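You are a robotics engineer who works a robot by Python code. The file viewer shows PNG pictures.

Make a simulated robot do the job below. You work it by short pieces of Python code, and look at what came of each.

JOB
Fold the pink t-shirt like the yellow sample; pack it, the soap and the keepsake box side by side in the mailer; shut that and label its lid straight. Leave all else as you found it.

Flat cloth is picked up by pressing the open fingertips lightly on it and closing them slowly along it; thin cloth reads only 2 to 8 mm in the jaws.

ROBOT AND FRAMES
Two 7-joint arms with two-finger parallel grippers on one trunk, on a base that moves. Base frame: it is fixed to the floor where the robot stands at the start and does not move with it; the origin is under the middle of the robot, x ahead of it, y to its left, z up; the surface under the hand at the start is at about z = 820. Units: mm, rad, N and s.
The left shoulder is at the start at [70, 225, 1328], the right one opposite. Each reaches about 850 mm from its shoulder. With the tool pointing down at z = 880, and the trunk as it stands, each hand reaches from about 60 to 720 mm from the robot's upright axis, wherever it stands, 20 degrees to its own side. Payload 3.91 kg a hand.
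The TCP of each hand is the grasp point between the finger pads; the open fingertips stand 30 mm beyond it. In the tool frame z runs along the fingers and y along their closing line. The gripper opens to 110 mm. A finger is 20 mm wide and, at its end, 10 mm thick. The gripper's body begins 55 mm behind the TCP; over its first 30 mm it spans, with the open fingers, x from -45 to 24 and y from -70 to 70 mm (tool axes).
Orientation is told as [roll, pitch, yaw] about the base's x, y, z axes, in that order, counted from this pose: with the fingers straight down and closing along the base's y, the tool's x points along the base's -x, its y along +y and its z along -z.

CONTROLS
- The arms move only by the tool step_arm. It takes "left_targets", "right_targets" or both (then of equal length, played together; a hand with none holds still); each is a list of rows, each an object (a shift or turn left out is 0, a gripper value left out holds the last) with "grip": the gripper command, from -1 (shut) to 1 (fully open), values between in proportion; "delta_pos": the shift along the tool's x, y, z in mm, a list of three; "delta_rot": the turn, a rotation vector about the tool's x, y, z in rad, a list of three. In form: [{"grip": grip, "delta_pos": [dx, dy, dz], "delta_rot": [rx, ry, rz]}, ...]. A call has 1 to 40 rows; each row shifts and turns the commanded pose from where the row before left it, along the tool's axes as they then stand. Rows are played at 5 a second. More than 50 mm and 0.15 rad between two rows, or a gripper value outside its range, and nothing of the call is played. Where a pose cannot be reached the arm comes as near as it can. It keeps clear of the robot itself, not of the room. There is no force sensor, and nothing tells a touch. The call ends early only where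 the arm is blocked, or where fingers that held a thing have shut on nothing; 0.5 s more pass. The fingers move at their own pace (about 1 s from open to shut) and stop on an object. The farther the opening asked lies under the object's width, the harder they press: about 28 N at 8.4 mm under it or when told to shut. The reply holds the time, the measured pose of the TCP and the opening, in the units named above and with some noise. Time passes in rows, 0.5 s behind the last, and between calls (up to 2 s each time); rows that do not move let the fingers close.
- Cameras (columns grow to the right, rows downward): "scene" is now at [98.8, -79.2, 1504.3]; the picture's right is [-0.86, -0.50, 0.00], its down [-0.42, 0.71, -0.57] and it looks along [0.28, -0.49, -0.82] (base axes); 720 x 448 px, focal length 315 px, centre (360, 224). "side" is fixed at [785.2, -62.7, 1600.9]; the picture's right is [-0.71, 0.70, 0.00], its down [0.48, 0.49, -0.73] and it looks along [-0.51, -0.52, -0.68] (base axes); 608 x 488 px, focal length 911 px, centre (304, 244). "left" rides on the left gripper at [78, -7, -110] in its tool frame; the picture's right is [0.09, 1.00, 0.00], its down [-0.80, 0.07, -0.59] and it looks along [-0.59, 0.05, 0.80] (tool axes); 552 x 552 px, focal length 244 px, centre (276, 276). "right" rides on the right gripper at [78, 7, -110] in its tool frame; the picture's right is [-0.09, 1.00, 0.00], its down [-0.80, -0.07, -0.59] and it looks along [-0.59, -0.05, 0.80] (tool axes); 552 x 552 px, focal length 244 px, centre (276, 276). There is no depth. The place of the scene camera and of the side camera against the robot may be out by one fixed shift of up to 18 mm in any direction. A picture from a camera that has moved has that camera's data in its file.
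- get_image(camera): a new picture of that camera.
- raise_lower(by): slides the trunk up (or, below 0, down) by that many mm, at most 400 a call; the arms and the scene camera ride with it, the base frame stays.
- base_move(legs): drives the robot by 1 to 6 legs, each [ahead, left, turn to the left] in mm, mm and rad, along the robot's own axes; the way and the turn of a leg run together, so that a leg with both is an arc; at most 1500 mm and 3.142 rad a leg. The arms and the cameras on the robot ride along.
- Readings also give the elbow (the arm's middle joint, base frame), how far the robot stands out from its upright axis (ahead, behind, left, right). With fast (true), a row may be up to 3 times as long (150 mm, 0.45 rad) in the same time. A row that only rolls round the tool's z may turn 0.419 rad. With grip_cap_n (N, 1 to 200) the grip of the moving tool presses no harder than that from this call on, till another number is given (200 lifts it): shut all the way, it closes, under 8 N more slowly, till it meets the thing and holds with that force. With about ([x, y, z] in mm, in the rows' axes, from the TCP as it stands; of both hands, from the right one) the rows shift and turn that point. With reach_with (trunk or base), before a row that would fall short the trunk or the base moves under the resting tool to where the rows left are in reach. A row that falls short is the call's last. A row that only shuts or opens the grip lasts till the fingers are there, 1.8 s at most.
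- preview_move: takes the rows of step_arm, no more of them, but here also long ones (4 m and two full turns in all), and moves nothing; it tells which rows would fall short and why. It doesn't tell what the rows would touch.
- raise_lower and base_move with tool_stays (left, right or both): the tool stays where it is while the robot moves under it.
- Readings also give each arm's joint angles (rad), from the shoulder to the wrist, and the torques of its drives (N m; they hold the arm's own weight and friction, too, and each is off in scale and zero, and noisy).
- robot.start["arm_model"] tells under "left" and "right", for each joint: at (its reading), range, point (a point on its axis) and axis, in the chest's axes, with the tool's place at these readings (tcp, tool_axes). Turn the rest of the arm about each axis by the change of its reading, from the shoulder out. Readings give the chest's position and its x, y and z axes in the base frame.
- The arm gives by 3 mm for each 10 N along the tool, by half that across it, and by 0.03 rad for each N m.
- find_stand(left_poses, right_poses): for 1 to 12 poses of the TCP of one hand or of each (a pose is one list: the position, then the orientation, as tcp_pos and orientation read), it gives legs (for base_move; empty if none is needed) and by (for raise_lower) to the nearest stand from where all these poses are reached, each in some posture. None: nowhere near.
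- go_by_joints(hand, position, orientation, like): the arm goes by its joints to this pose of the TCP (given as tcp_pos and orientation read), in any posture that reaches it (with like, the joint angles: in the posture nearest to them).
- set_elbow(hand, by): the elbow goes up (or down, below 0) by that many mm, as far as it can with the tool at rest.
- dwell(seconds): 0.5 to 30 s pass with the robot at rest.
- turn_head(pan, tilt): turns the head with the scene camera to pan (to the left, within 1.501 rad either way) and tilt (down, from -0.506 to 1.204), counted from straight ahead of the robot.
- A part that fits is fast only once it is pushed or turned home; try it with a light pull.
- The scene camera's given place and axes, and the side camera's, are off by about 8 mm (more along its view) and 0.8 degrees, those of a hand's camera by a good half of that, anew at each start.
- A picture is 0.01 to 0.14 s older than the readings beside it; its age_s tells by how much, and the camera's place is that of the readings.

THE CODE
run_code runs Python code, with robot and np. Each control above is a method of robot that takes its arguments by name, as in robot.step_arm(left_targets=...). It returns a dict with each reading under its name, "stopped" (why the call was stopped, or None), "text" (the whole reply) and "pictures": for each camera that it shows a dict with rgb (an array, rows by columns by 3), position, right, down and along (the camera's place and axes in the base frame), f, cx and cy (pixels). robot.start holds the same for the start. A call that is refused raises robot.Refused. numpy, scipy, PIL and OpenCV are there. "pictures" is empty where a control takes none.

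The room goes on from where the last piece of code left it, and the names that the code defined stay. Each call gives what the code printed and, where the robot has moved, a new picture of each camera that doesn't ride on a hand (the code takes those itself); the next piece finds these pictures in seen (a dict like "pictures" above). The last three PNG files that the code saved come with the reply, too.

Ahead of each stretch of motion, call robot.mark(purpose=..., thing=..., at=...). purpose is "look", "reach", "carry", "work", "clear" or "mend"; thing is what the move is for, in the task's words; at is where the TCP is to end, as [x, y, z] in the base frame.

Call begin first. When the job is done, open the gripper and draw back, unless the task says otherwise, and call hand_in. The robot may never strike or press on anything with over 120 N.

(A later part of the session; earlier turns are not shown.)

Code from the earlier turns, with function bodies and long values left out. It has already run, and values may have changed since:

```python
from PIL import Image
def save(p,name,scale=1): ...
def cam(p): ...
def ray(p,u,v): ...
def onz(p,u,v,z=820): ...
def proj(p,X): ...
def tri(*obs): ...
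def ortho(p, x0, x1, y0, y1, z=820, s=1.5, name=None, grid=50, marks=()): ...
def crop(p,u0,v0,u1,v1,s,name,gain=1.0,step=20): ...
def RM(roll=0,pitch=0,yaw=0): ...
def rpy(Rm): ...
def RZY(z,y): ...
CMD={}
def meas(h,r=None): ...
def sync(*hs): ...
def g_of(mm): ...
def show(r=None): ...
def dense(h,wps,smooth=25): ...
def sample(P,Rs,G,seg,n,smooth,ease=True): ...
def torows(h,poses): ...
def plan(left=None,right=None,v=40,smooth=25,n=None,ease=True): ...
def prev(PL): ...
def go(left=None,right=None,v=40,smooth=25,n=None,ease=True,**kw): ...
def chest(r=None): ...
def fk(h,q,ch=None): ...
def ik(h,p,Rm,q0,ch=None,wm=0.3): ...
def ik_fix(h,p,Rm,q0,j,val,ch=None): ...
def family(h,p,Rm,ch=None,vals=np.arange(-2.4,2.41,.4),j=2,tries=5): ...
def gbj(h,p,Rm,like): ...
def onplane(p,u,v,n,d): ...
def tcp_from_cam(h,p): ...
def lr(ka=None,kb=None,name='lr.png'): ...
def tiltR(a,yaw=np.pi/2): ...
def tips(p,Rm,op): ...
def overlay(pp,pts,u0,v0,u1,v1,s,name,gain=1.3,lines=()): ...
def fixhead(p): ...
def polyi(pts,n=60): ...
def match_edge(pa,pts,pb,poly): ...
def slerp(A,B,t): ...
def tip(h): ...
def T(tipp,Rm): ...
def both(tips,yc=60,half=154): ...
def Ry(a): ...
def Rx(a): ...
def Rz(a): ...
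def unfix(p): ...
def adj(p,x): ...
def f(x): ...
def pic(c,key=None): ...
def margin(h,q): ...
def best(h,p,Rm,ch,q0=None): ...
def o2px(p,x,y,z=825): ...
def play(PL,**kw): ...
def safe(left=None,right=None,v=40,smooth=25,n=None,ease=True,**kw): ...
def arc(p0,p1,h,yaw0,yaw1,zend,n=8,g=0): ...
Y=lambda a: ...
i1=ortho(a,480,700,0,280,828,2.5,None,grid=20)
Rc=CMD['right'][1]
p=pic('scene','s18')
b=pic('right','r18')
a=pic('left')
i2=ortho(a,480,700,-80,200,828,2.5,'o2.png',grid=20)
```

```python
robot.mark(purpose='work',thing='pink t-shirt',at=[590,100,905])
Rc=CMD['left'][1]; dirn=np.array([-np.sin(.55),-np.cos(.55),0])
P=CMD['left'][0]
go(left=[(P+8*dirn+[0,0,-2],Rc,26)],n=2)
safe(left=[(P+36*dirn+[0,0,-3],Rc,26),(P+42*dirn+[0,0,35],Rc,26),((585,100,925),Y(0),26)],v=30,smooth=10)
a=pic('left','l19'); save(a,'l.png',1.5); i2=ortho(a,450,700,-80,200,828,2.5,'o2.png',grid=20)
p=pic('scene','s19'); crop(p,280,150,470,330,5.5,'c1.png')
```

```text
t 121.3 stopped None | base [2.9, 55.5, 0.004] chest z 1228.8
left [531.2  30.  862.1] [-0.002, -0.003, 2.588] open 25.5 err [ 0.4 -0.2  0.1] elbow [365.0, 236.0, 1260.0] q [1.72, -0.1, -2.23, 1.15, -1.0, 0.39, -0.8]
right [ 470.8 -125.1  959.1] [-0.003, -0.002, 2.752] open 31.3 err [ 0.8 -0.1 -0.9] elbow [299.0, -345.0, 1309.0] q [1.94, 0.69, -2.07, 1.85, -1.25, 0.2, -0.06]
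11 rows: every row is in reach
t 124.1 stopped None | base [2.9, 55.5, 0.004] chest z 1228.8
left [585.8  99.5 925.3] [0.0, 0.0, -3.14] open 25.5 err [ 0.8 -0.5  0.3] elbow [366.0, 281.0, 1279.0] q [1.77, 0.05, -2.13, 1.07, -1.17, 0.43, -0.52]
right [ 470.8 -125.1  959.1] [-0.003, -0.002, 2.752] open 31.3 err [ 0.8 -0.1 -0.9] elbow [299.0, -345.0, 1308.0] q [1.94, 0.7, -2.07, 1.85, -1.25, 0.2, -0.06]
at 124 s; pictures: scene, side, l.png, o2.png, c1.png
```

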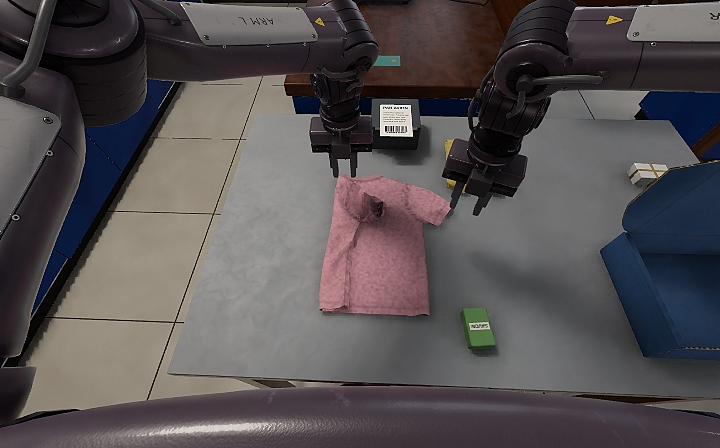

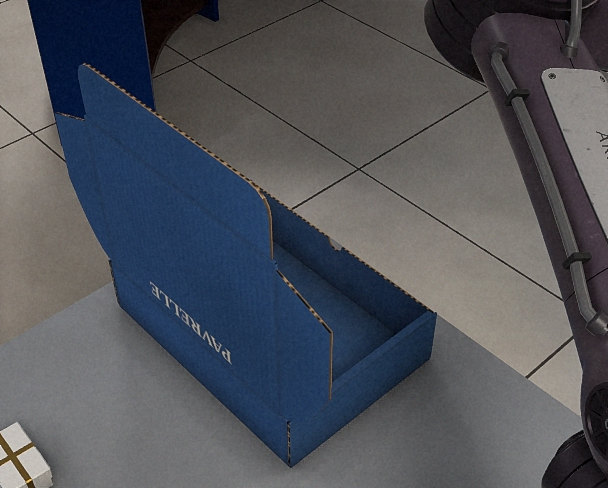

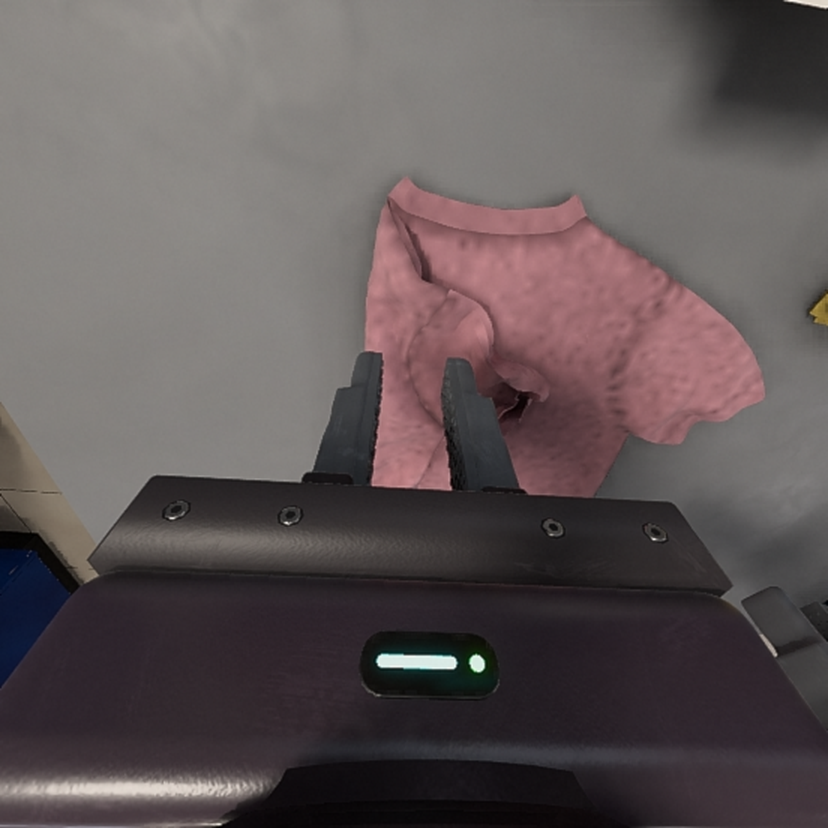

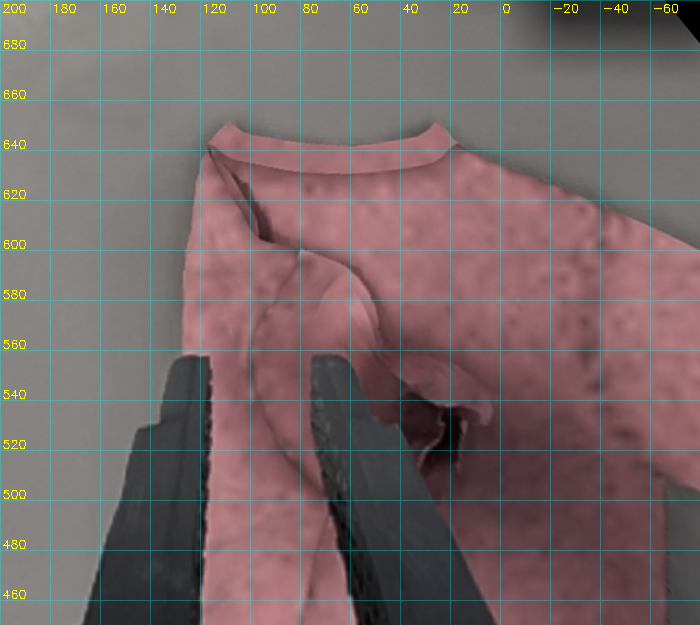

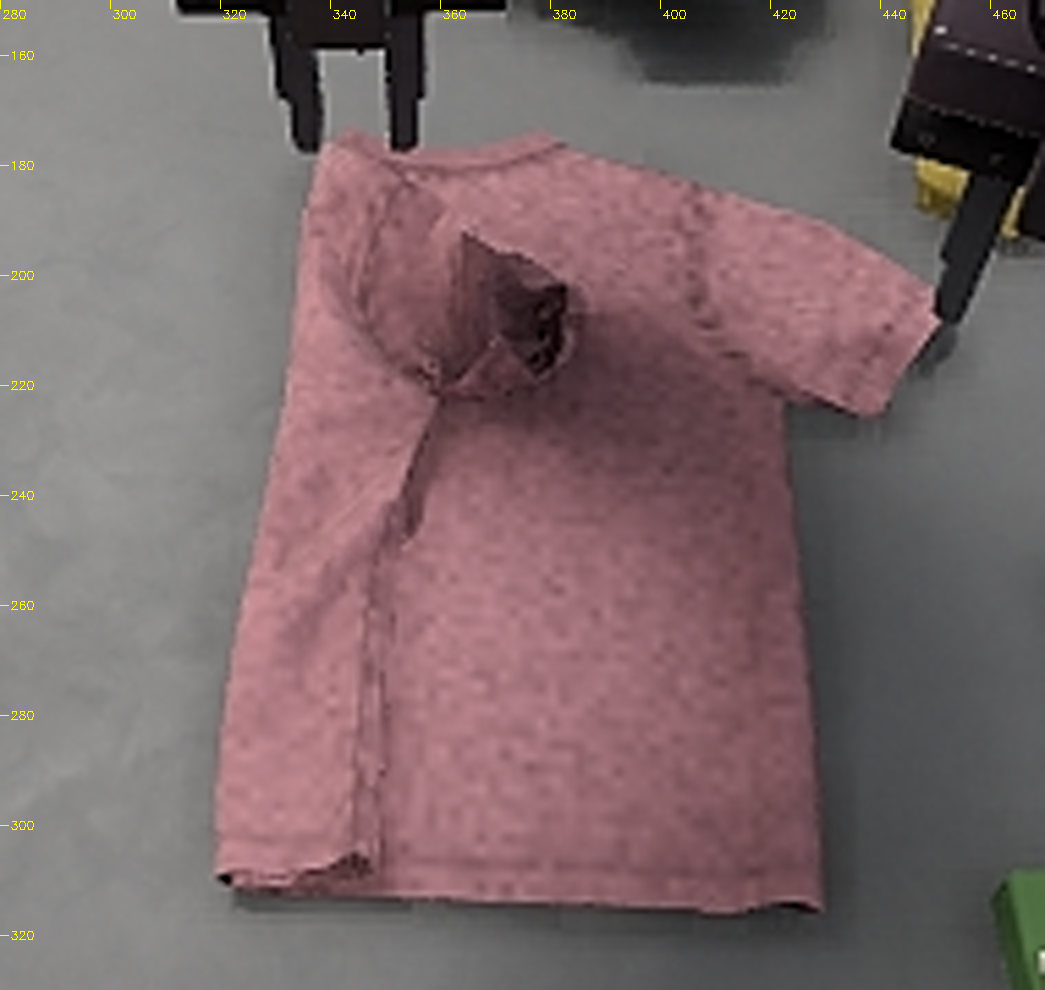

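```python
robot.mark(purpose='work',thing='pink t-shirt',at=[603,116,855])
safe(left=[((600,98,885),Y(0),0),((602,100,866),Y(0),0),((605,114,857),Y(0),0),((605,116,854.5),Y(0),0)],v=16,smooth=6)
a=pic('left'); i1=ortho(a,450,700,-80,200,828,2.5,None,grid=20)
safe(left=[((600,112,872),Y(0),0),((560,85,875),Y(-.2),0),((547,66,861),Y(-.3),0),((535,35,859),Y(-.3),0),((526,8,858),Y(-.3),0),((505,0,920),Y(-.2),20)],v=22,smooth=8)
a=pic('left','l20'); i2=ortho(a,450,700,-80,200,828,2.5,None,grid=20)
Image.fromarray(np.hstack([i1,i2])).save('o2.png')
p=pic('scene','s20'); crop(p,280,150,470,330,5.5,'c1.png')
```

```text
8 rows: every row is in reach
t 126.0 stopped None | base [2.9, 55.5, 0.002] chest z 1228.9
left [606.2 115.4 855.3] [-0.002, -0.004, -3.142] open 0.0 err [ 1.2 -0.6  0.8] elbow [370.0, 260.0, 1229.0] q [1.61, -0.02, -2.23, 0.85, -1.07, 0.45, -0.6]
right [ 470.6 -125.1  959.2] [-0.003, -0.002, 2.752] open 31.3 err [ 0.6 -0.1 -0.8] elbow [299.0, -345.0, 1309.0] q [1.94, 0.7, -2.07, 1.85, -1.25, 0.2, -0.06]
14 rows: every row is in reach
t 129.6 stopped None | base [2.9, 55.5, 0.004] chest z 1228.8
left [ 5.051e+02 -7.000e-01  9.200e+02] [0.0, 0.0, 2.943] open 20.4 err [ 0.1 -0.7  0. ] elbow [364.0, 241.0, 1277.0] q [1.76, -0.08, -2.01, 1.23, -1.19, 0.32, -0.44]
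right [ 470.9 -125.2  959. ] [-0.003, -0.002, 2.752] open 31.3 err [ 0.9 -0.2 -1. ] elbow [299.0, -345.0, 1308.0] q [1.94, 0.69, -2.07, 1.85, -1.25, 0.2, -0.06]
at 130 s; pictures: scene, side, o2.png, c1.png
```

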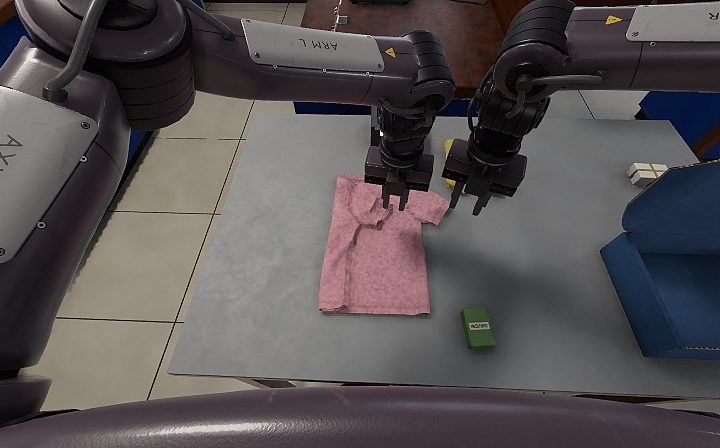

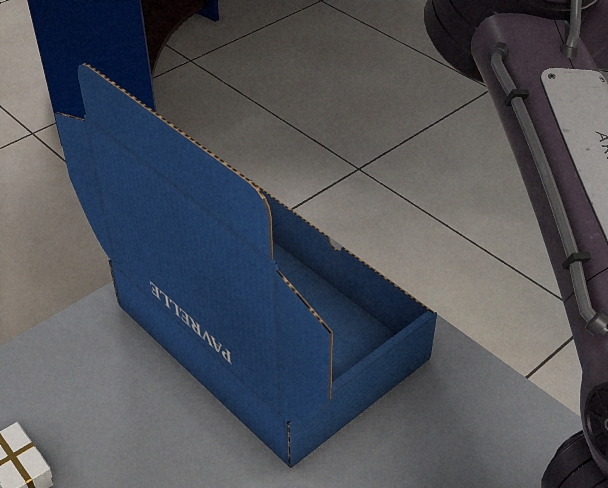

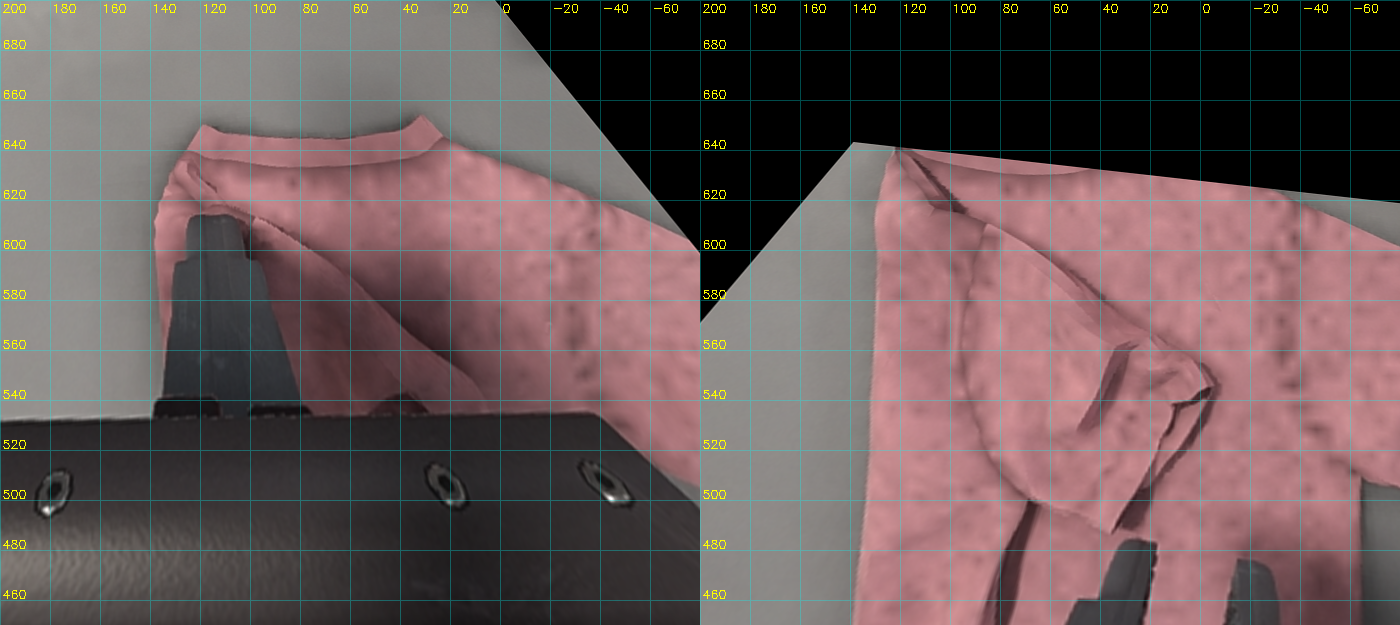

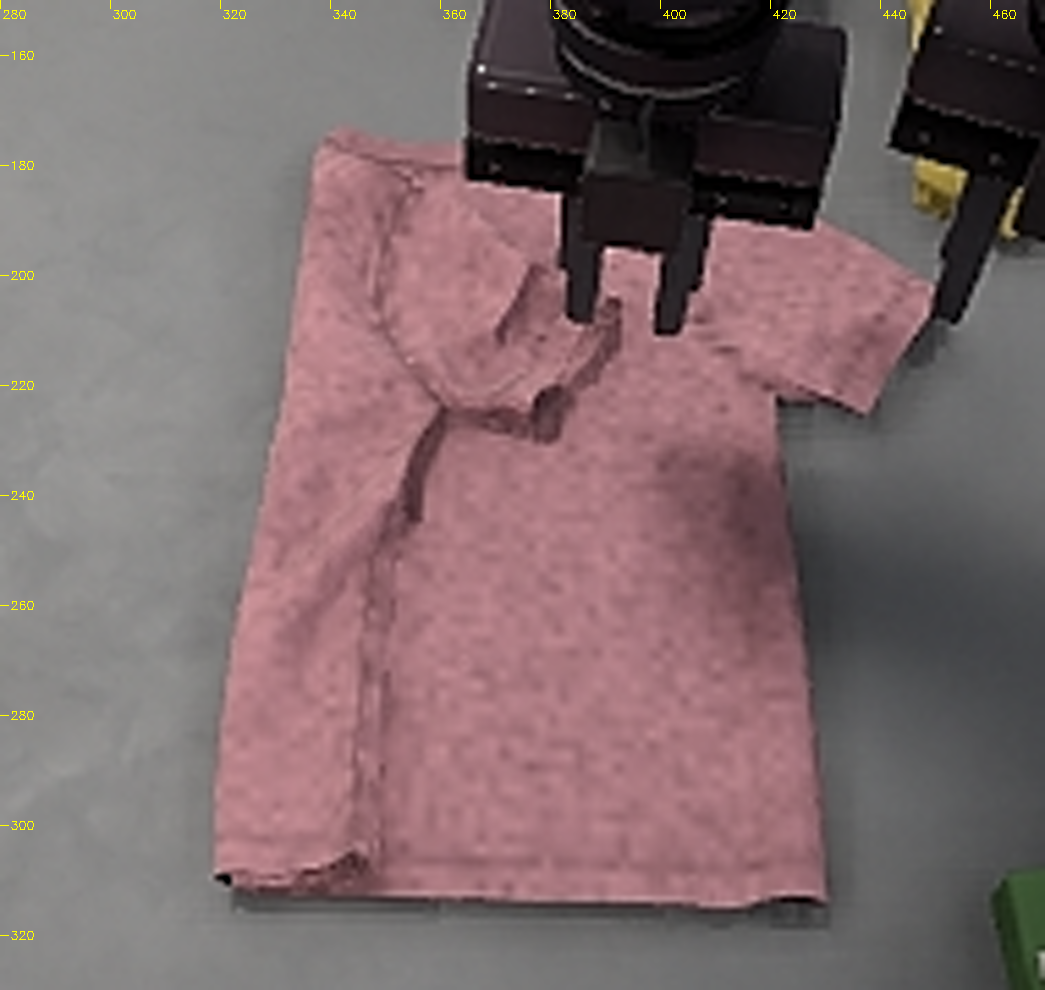

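```python
np.set_printoptions(suppress=True,precision=2)
robot.mark(purpose='reach',thing='pink t-shirt',at=[535,-112,900])
YRr=lambda a: RM(yaw=np.pi+a)
safe(left=[((420,10,925),Y(0),32),((345,-35,915),Y(0),32),((333,-48,900),Y(0),32)],right=[((490,-135,955),YRr(-.45),32),((530,-120,920),YRr(-.55),32),((535,-112,900),YRr(-.55),32)],v=40)
p=pic('scene','s21'); ortho(p,280,680,-160,300,826,2.4,'o1.png',grid=25)
a,b=lr('l21','r21')
i1=ortho(a,290,510,-100,180,826,2.5,None,grid=20); i2=ortho(b,460,680,-160,120,826,2.5,None,grid=20)
Image.fromarray(np.hstack([i1,i2])).save('o2.png')
```

```text
6 rows: every row is in reach
t 131.8 stopped None | base [2.9, 55.5, 0.004] chest z 1227.3
left [332.8 -48.6 900.4] [0.0, 0.002, 3.142] open 32.6 err [-0.2 -0.6  0.4] elbow [362.0, 220.0, 1264.0] q [1.72, -0.15, -1.89, 1.7, -1.21, 0.1, 0.27]
right [ 536.7 -112.6  899.3] [-0.002, -0.002, 2.597] open 31.3 err [ 1.7 -0.6 -0.7] elbow [338.0, -297.0, 1271.0] q [1.77, 0.51, -2.09, 1.49, -1.16, 0.2, -0.04]
at 132 s; pictures: scene, side, o1.png, lr.png, o2.png
```

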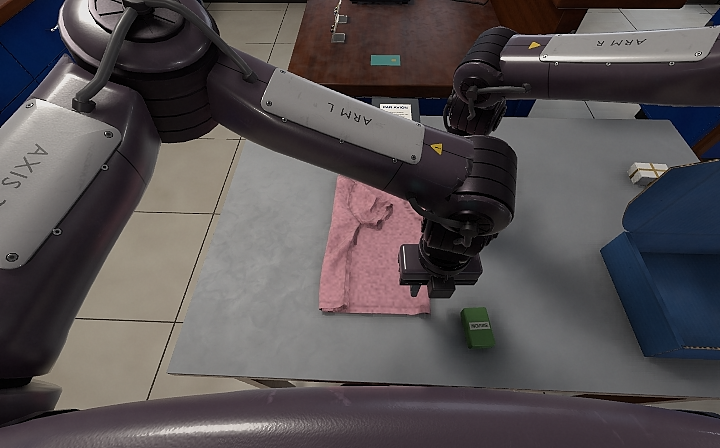

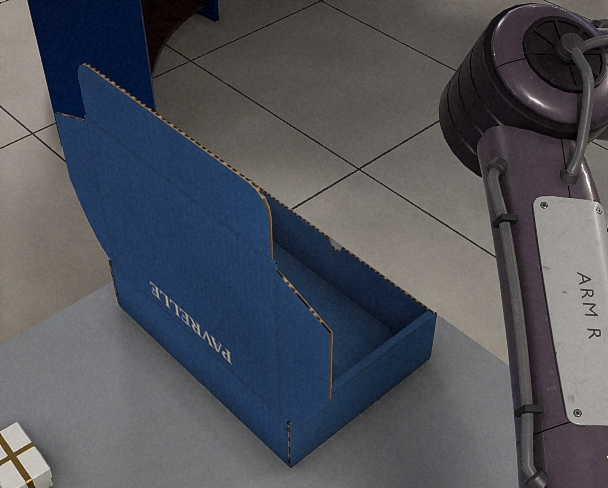

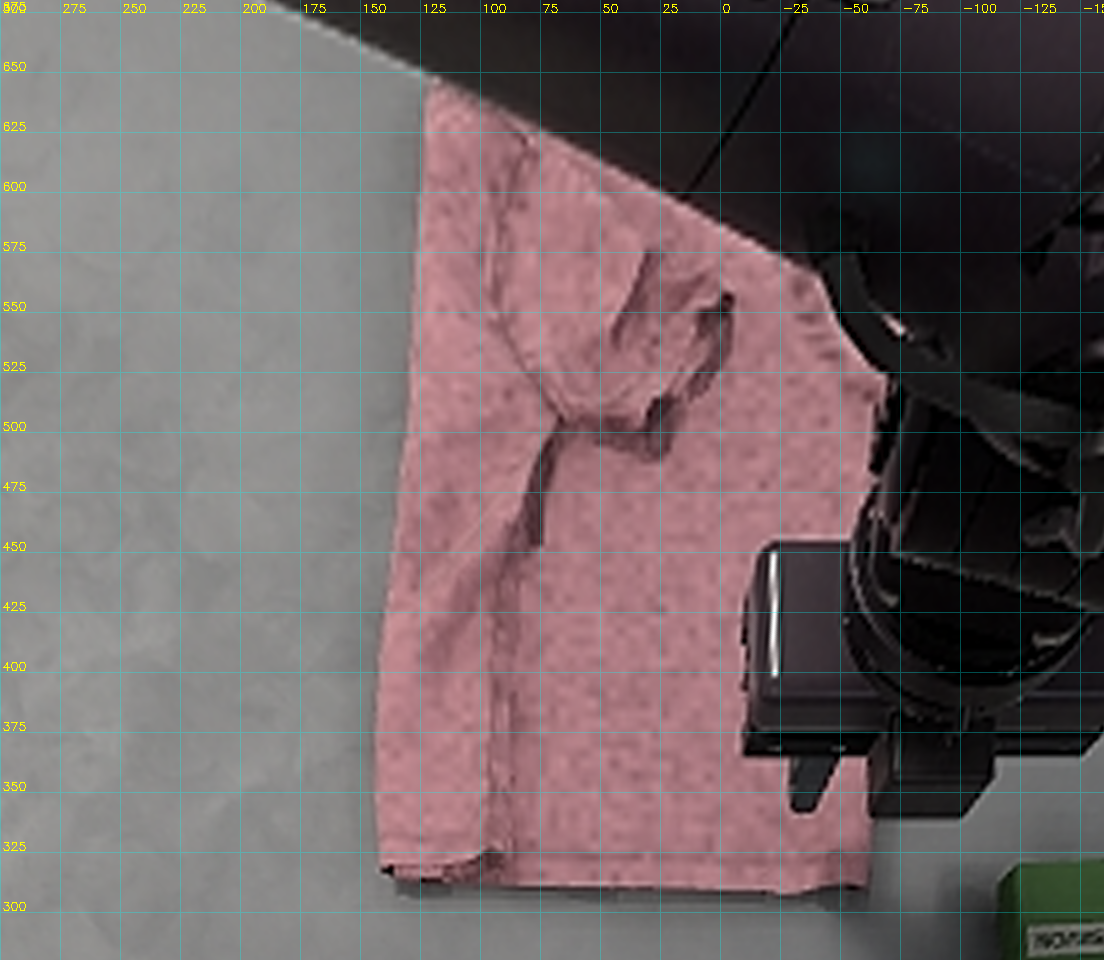

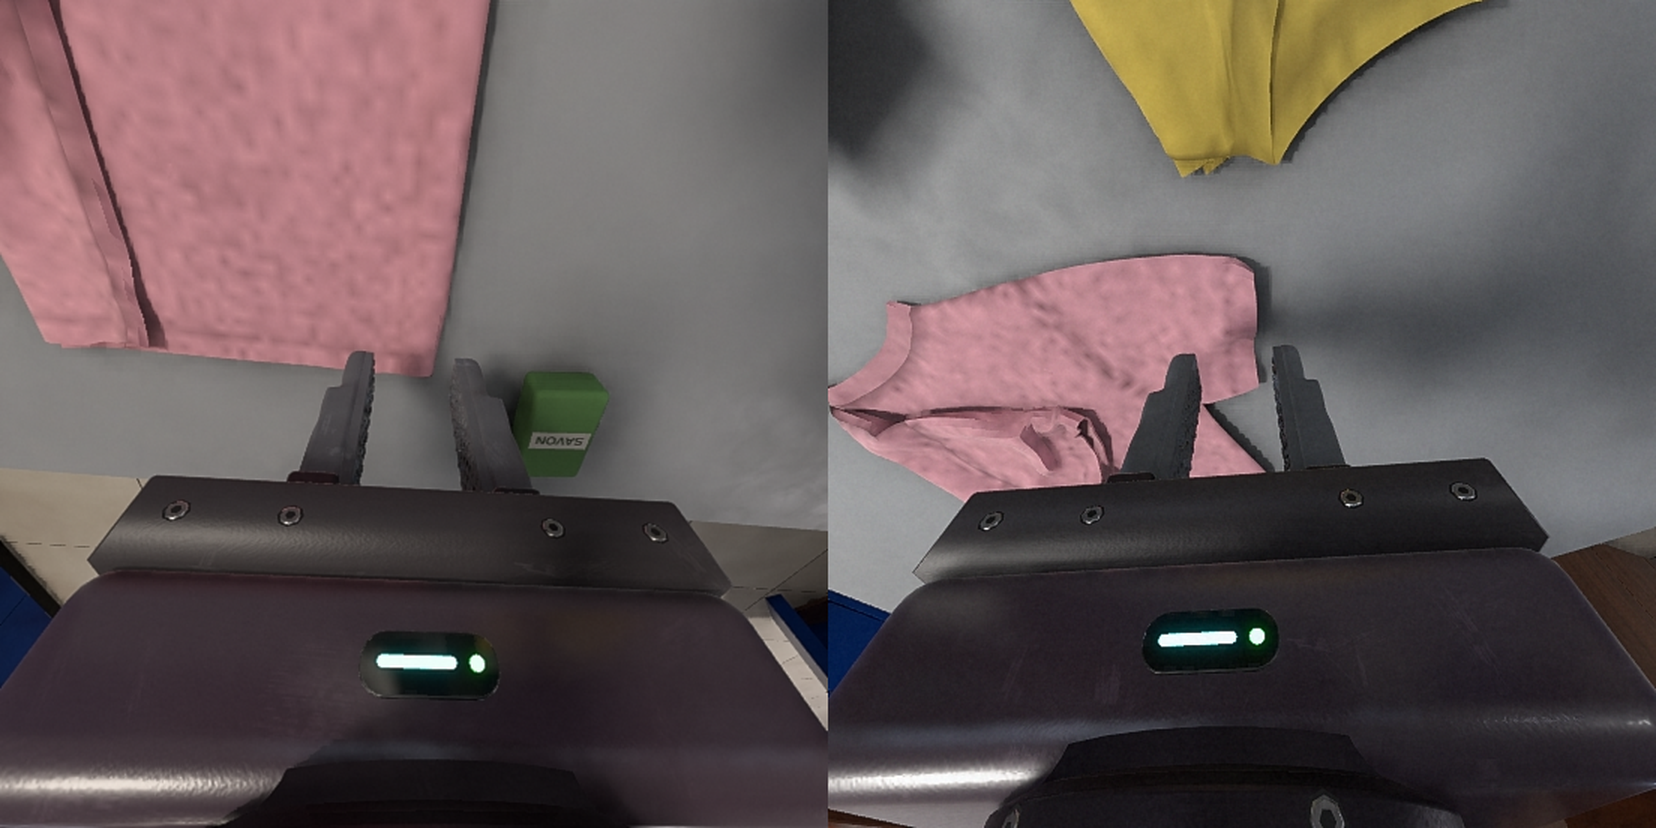

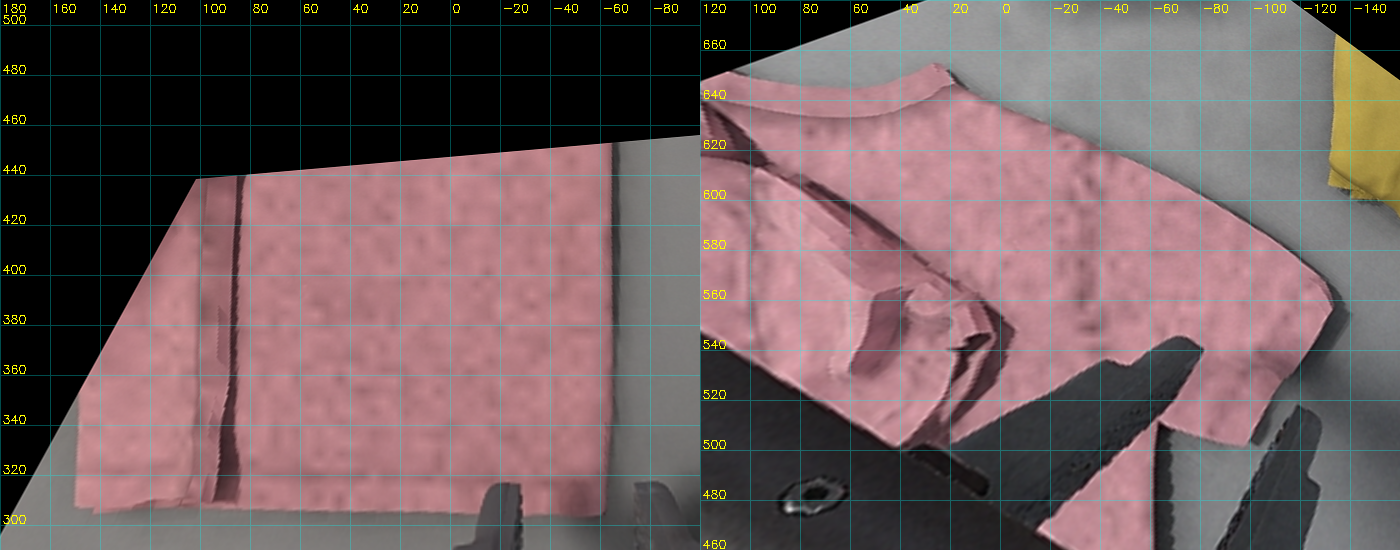

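```python
safe(left=[((329,-54,870),Y(0),30),((329,-54,851.5),Y(0),30)],right=[((543,-122,870),YRr(-.55),30),((543,-122,851.3),YRr(-.55),30)],v=18)
a,b=lr(name='c1.png')
```

```text
4 rows: every row is in reach
t 133.2 stopped None | base [2.9, 55.5, 0.004] chest z 1228.9
left [329.1 -54.7 852.1] [-0.002, 0.002, 3.142] open 29.6 err [ 0.1 -0.7  0.6] elbow [360.0, 205.0, 1235.0] q [1.62, -0.2, -1.98, 1.61, -1.15, 0.03, 0.24]
right [ 544.6 -122.   851.7] [-0.002, 0.0, 2.597] open 30.9 err [1.6 0.  0.4] elbow [345.0, -288.0, 1248.0] q [1.68, 0.47, -2.14, 1.39, -1.07, 0.18, -0.09]
at 133 s; pictures: scene, side, c1.png
```

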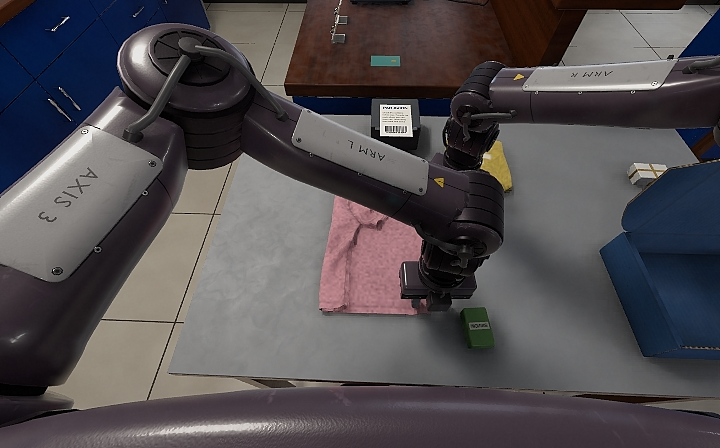

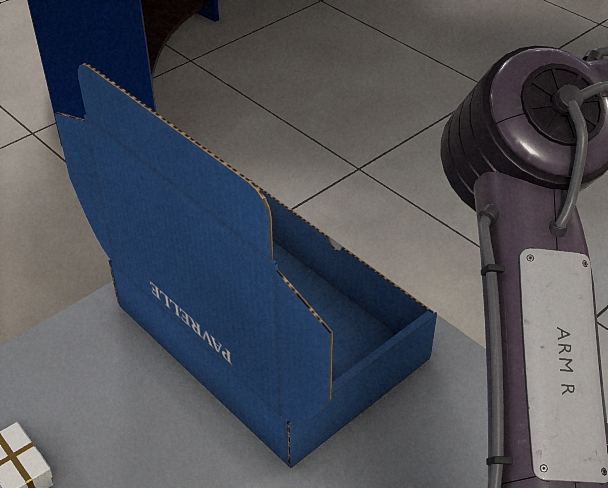

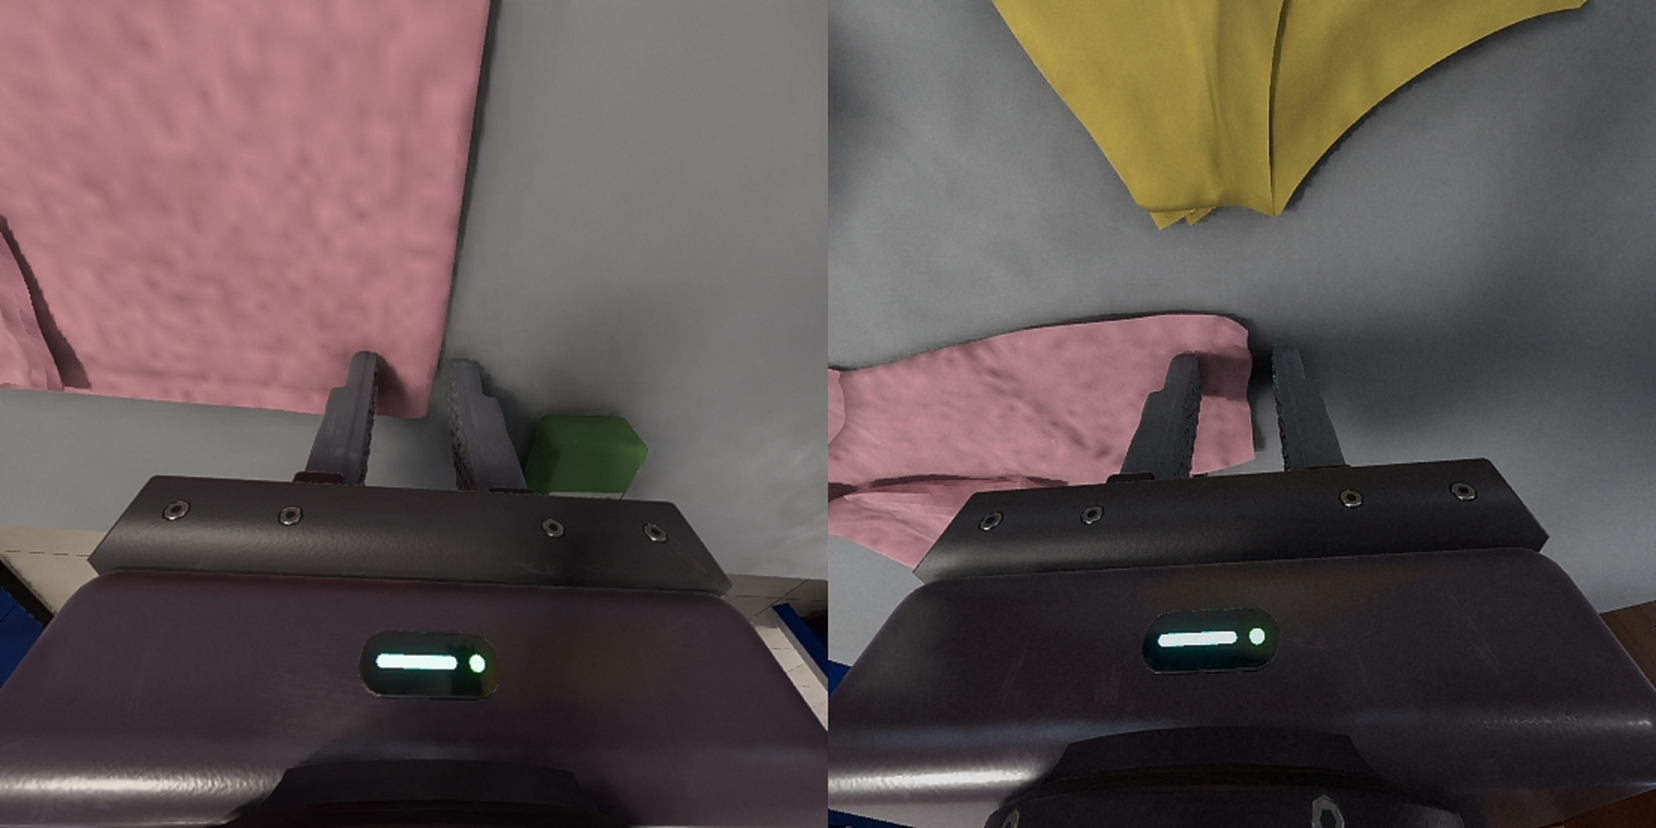

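```python
go(left=[(None,None,0)],right=[(None,None,0)],n=5,ease=False)
p=pic('scene','s22'); ortho(p,280,680,-160,300,826,2.4,'o1.png',grid=25)
a,b=lr('l22','r22')
i1=ortho(a,290,510,-100,180,826,2.5,None,grid=20); i2=ortho(b,460,680,-160,120,826,2.5,None,grid=20)
Image.fromarray(np.hstack([i1,i2])).save('o2.png')
```

```text
t 144.6 stopped None | base [2.9, 55.5, 0.004] chest z 1228.9
left [329.3 -54.3 852.3] [-0.002, 0.0, -3.142] open 2.7 err [ 0.3 -0.3  0.8] elbow [360.0, 205.0, 1235.0] q [1.62, -0.2, -1.98, 1.61, -1.15, 0.03, 0.24]
right [ 544.6 -122.3  851.7] [-0.003, -0.003, 2.597] open 7.1 err [ 1.6 -0.3  0.4] elbow [344.0, -289.0, 1248.0] q [1.68, 0.48, -2.14, 1.39, -1.07, 0.18, -0.09]
at 145 s; pictures: scene, side, o1.png, lr.png, o2.png
```

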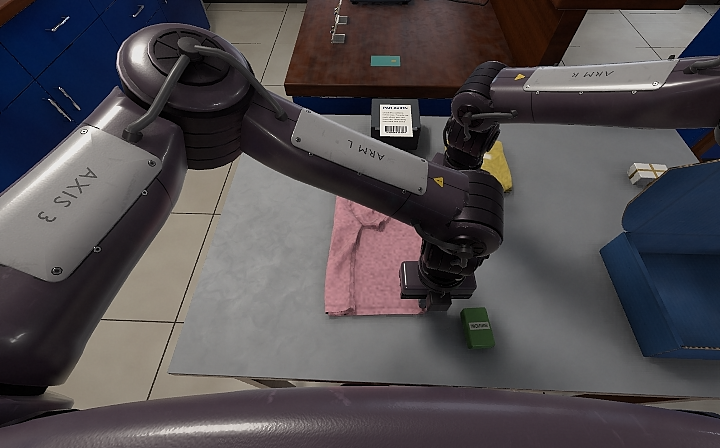

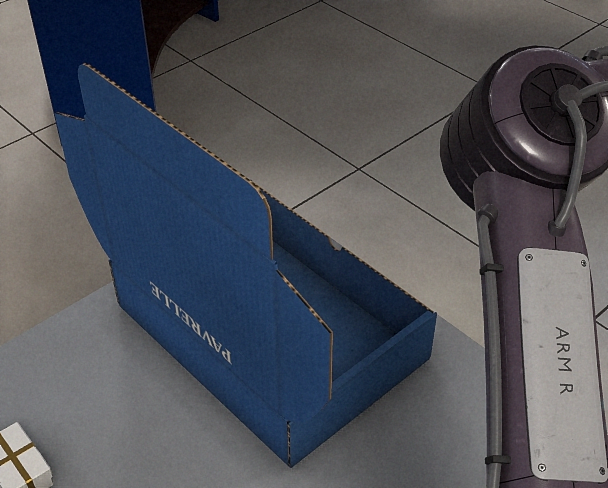

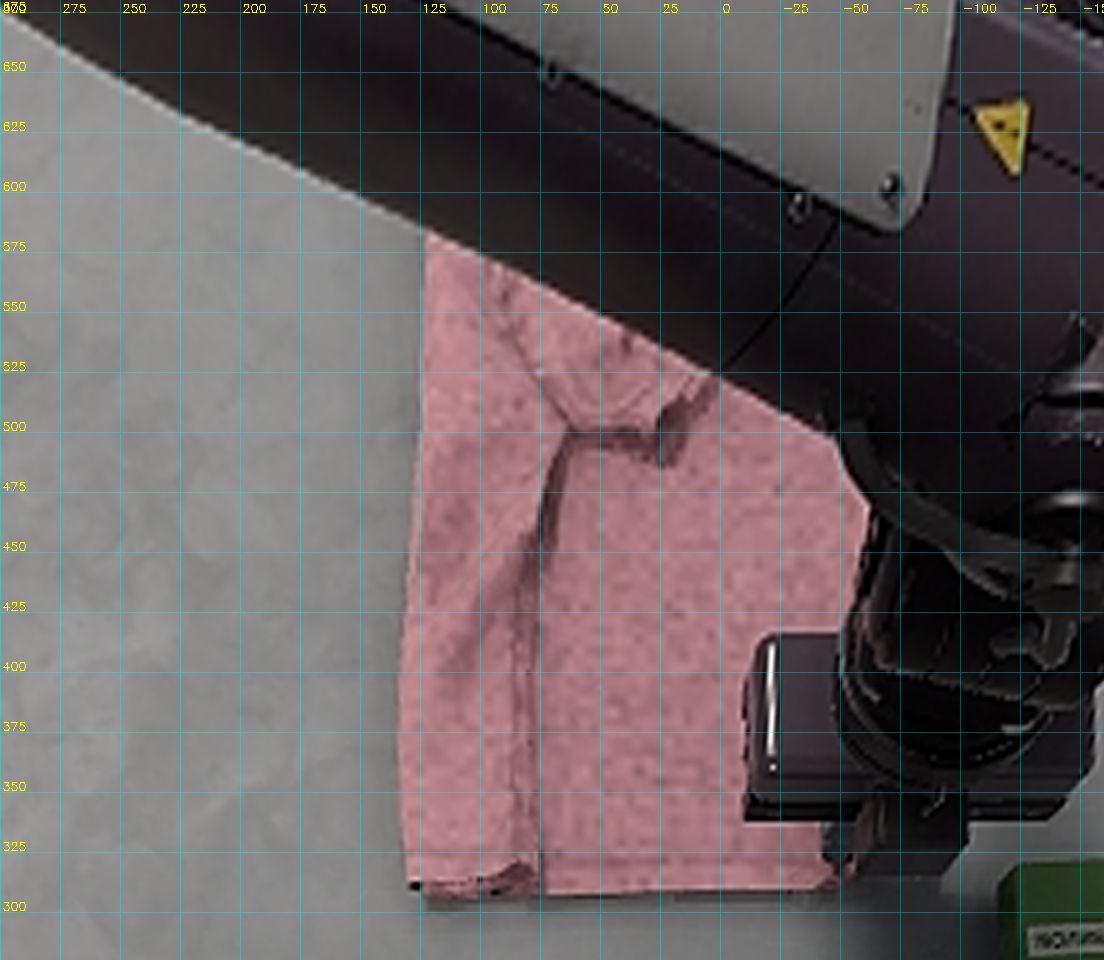

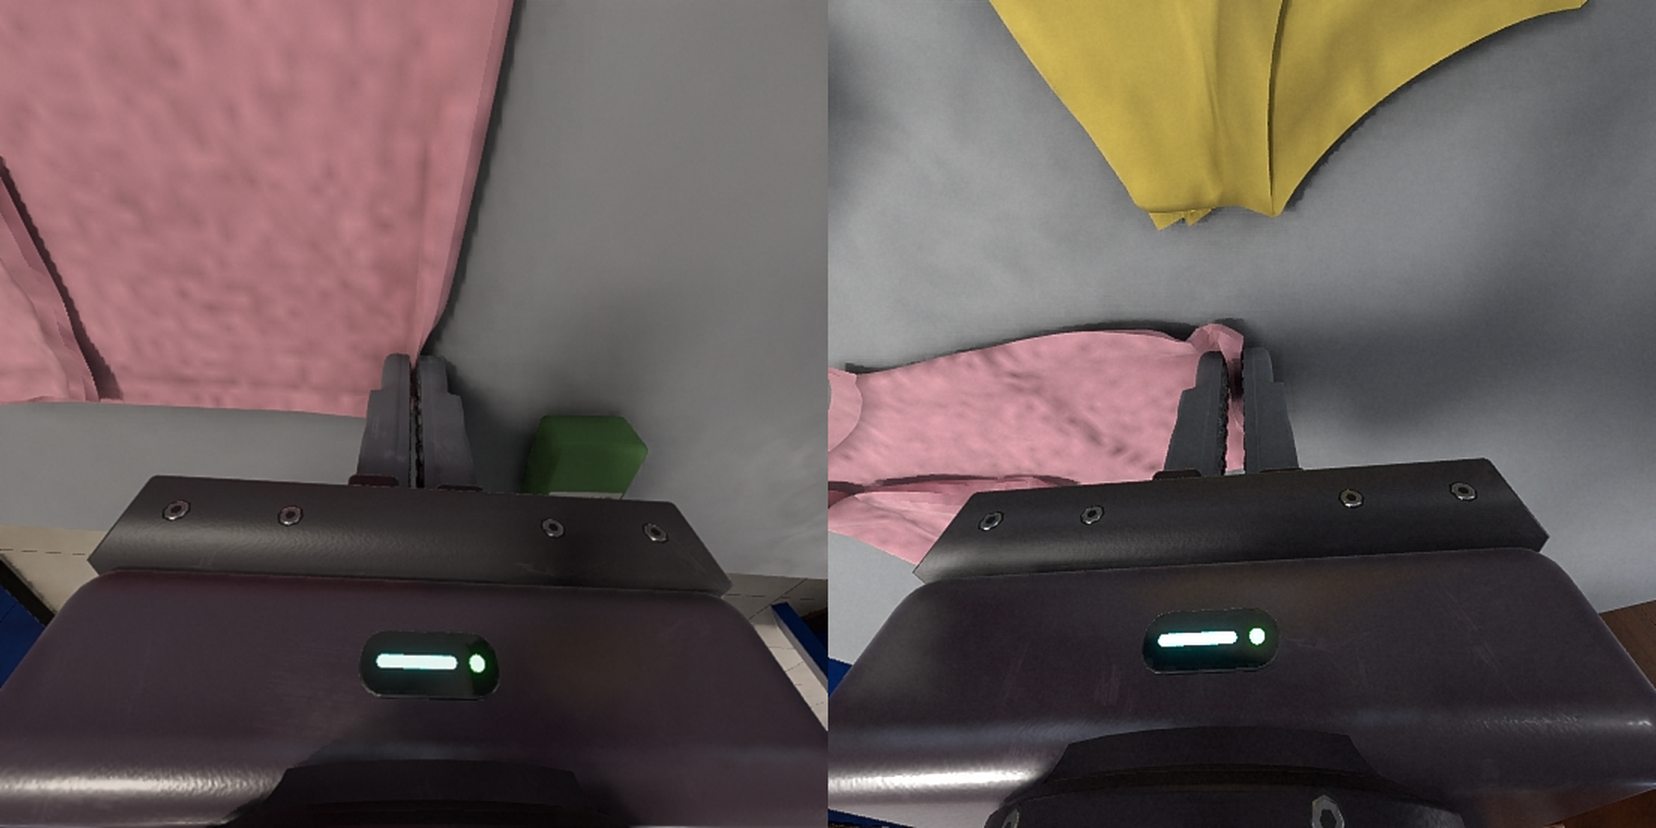

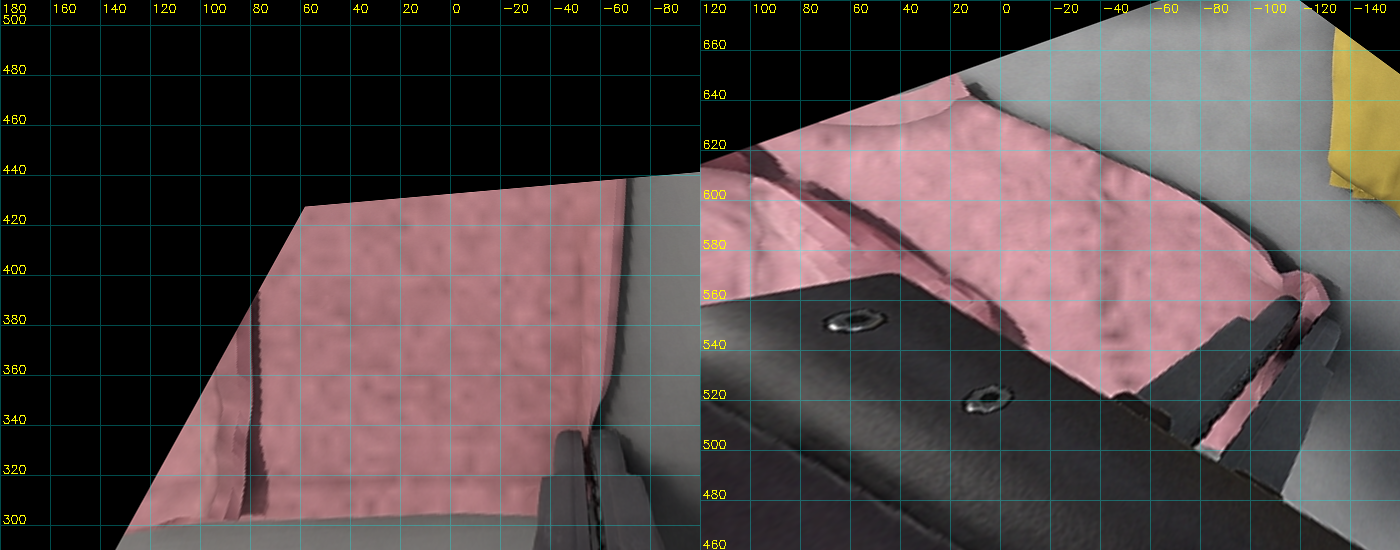

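```python
Lw=arc((329,-54),(329,24),34,-np.pi,-np.pi,861)
Rw=arc((543,-122),(548,74),70,np.pi-.55,np.pi+.35,871)
robot.mark(purpose='work',thing='pink t-shirt',at=[548,74,871])
safe(left=Lw,right=Rw,v=24,smooth=10)
a,b=lr('l23','r23')
i1=ortho(a,290,510,-100,180,828,2.5,None,grid=20); i2=ortho(b,460,680,-100,180,828,2.5,None,grid=20)
Image.fromarray(np.hstack([i1,i2])).save('o2.png')
```

```text
16 rows: every row is in reach
t 148.8 stopped None | base [2.9, 55.5, 0.004] chest z 1227.2
left [329.5  23.5 860.5] [0.0, -0.002, -3.142] open 2.7 err [ 0.5 -0.5 -0.5] elbow [370.0, 277.0, 1250.0] q [1.67, 0.04, -2.01, 1.87, -1.13, -0.03, 0.23]
right [549.   73.5 871.1] [0.002, -0.004, -2.793] open 2.4 err [ 1.  -0.5  0.1] elbow [367.0, -126.0, 1256.0] q [1.7, -0.08, -2.19, 1.09, -1.05, 0.4, -0.68]
at 149 s; pictures: scene, side, lr.png, o2.png
```

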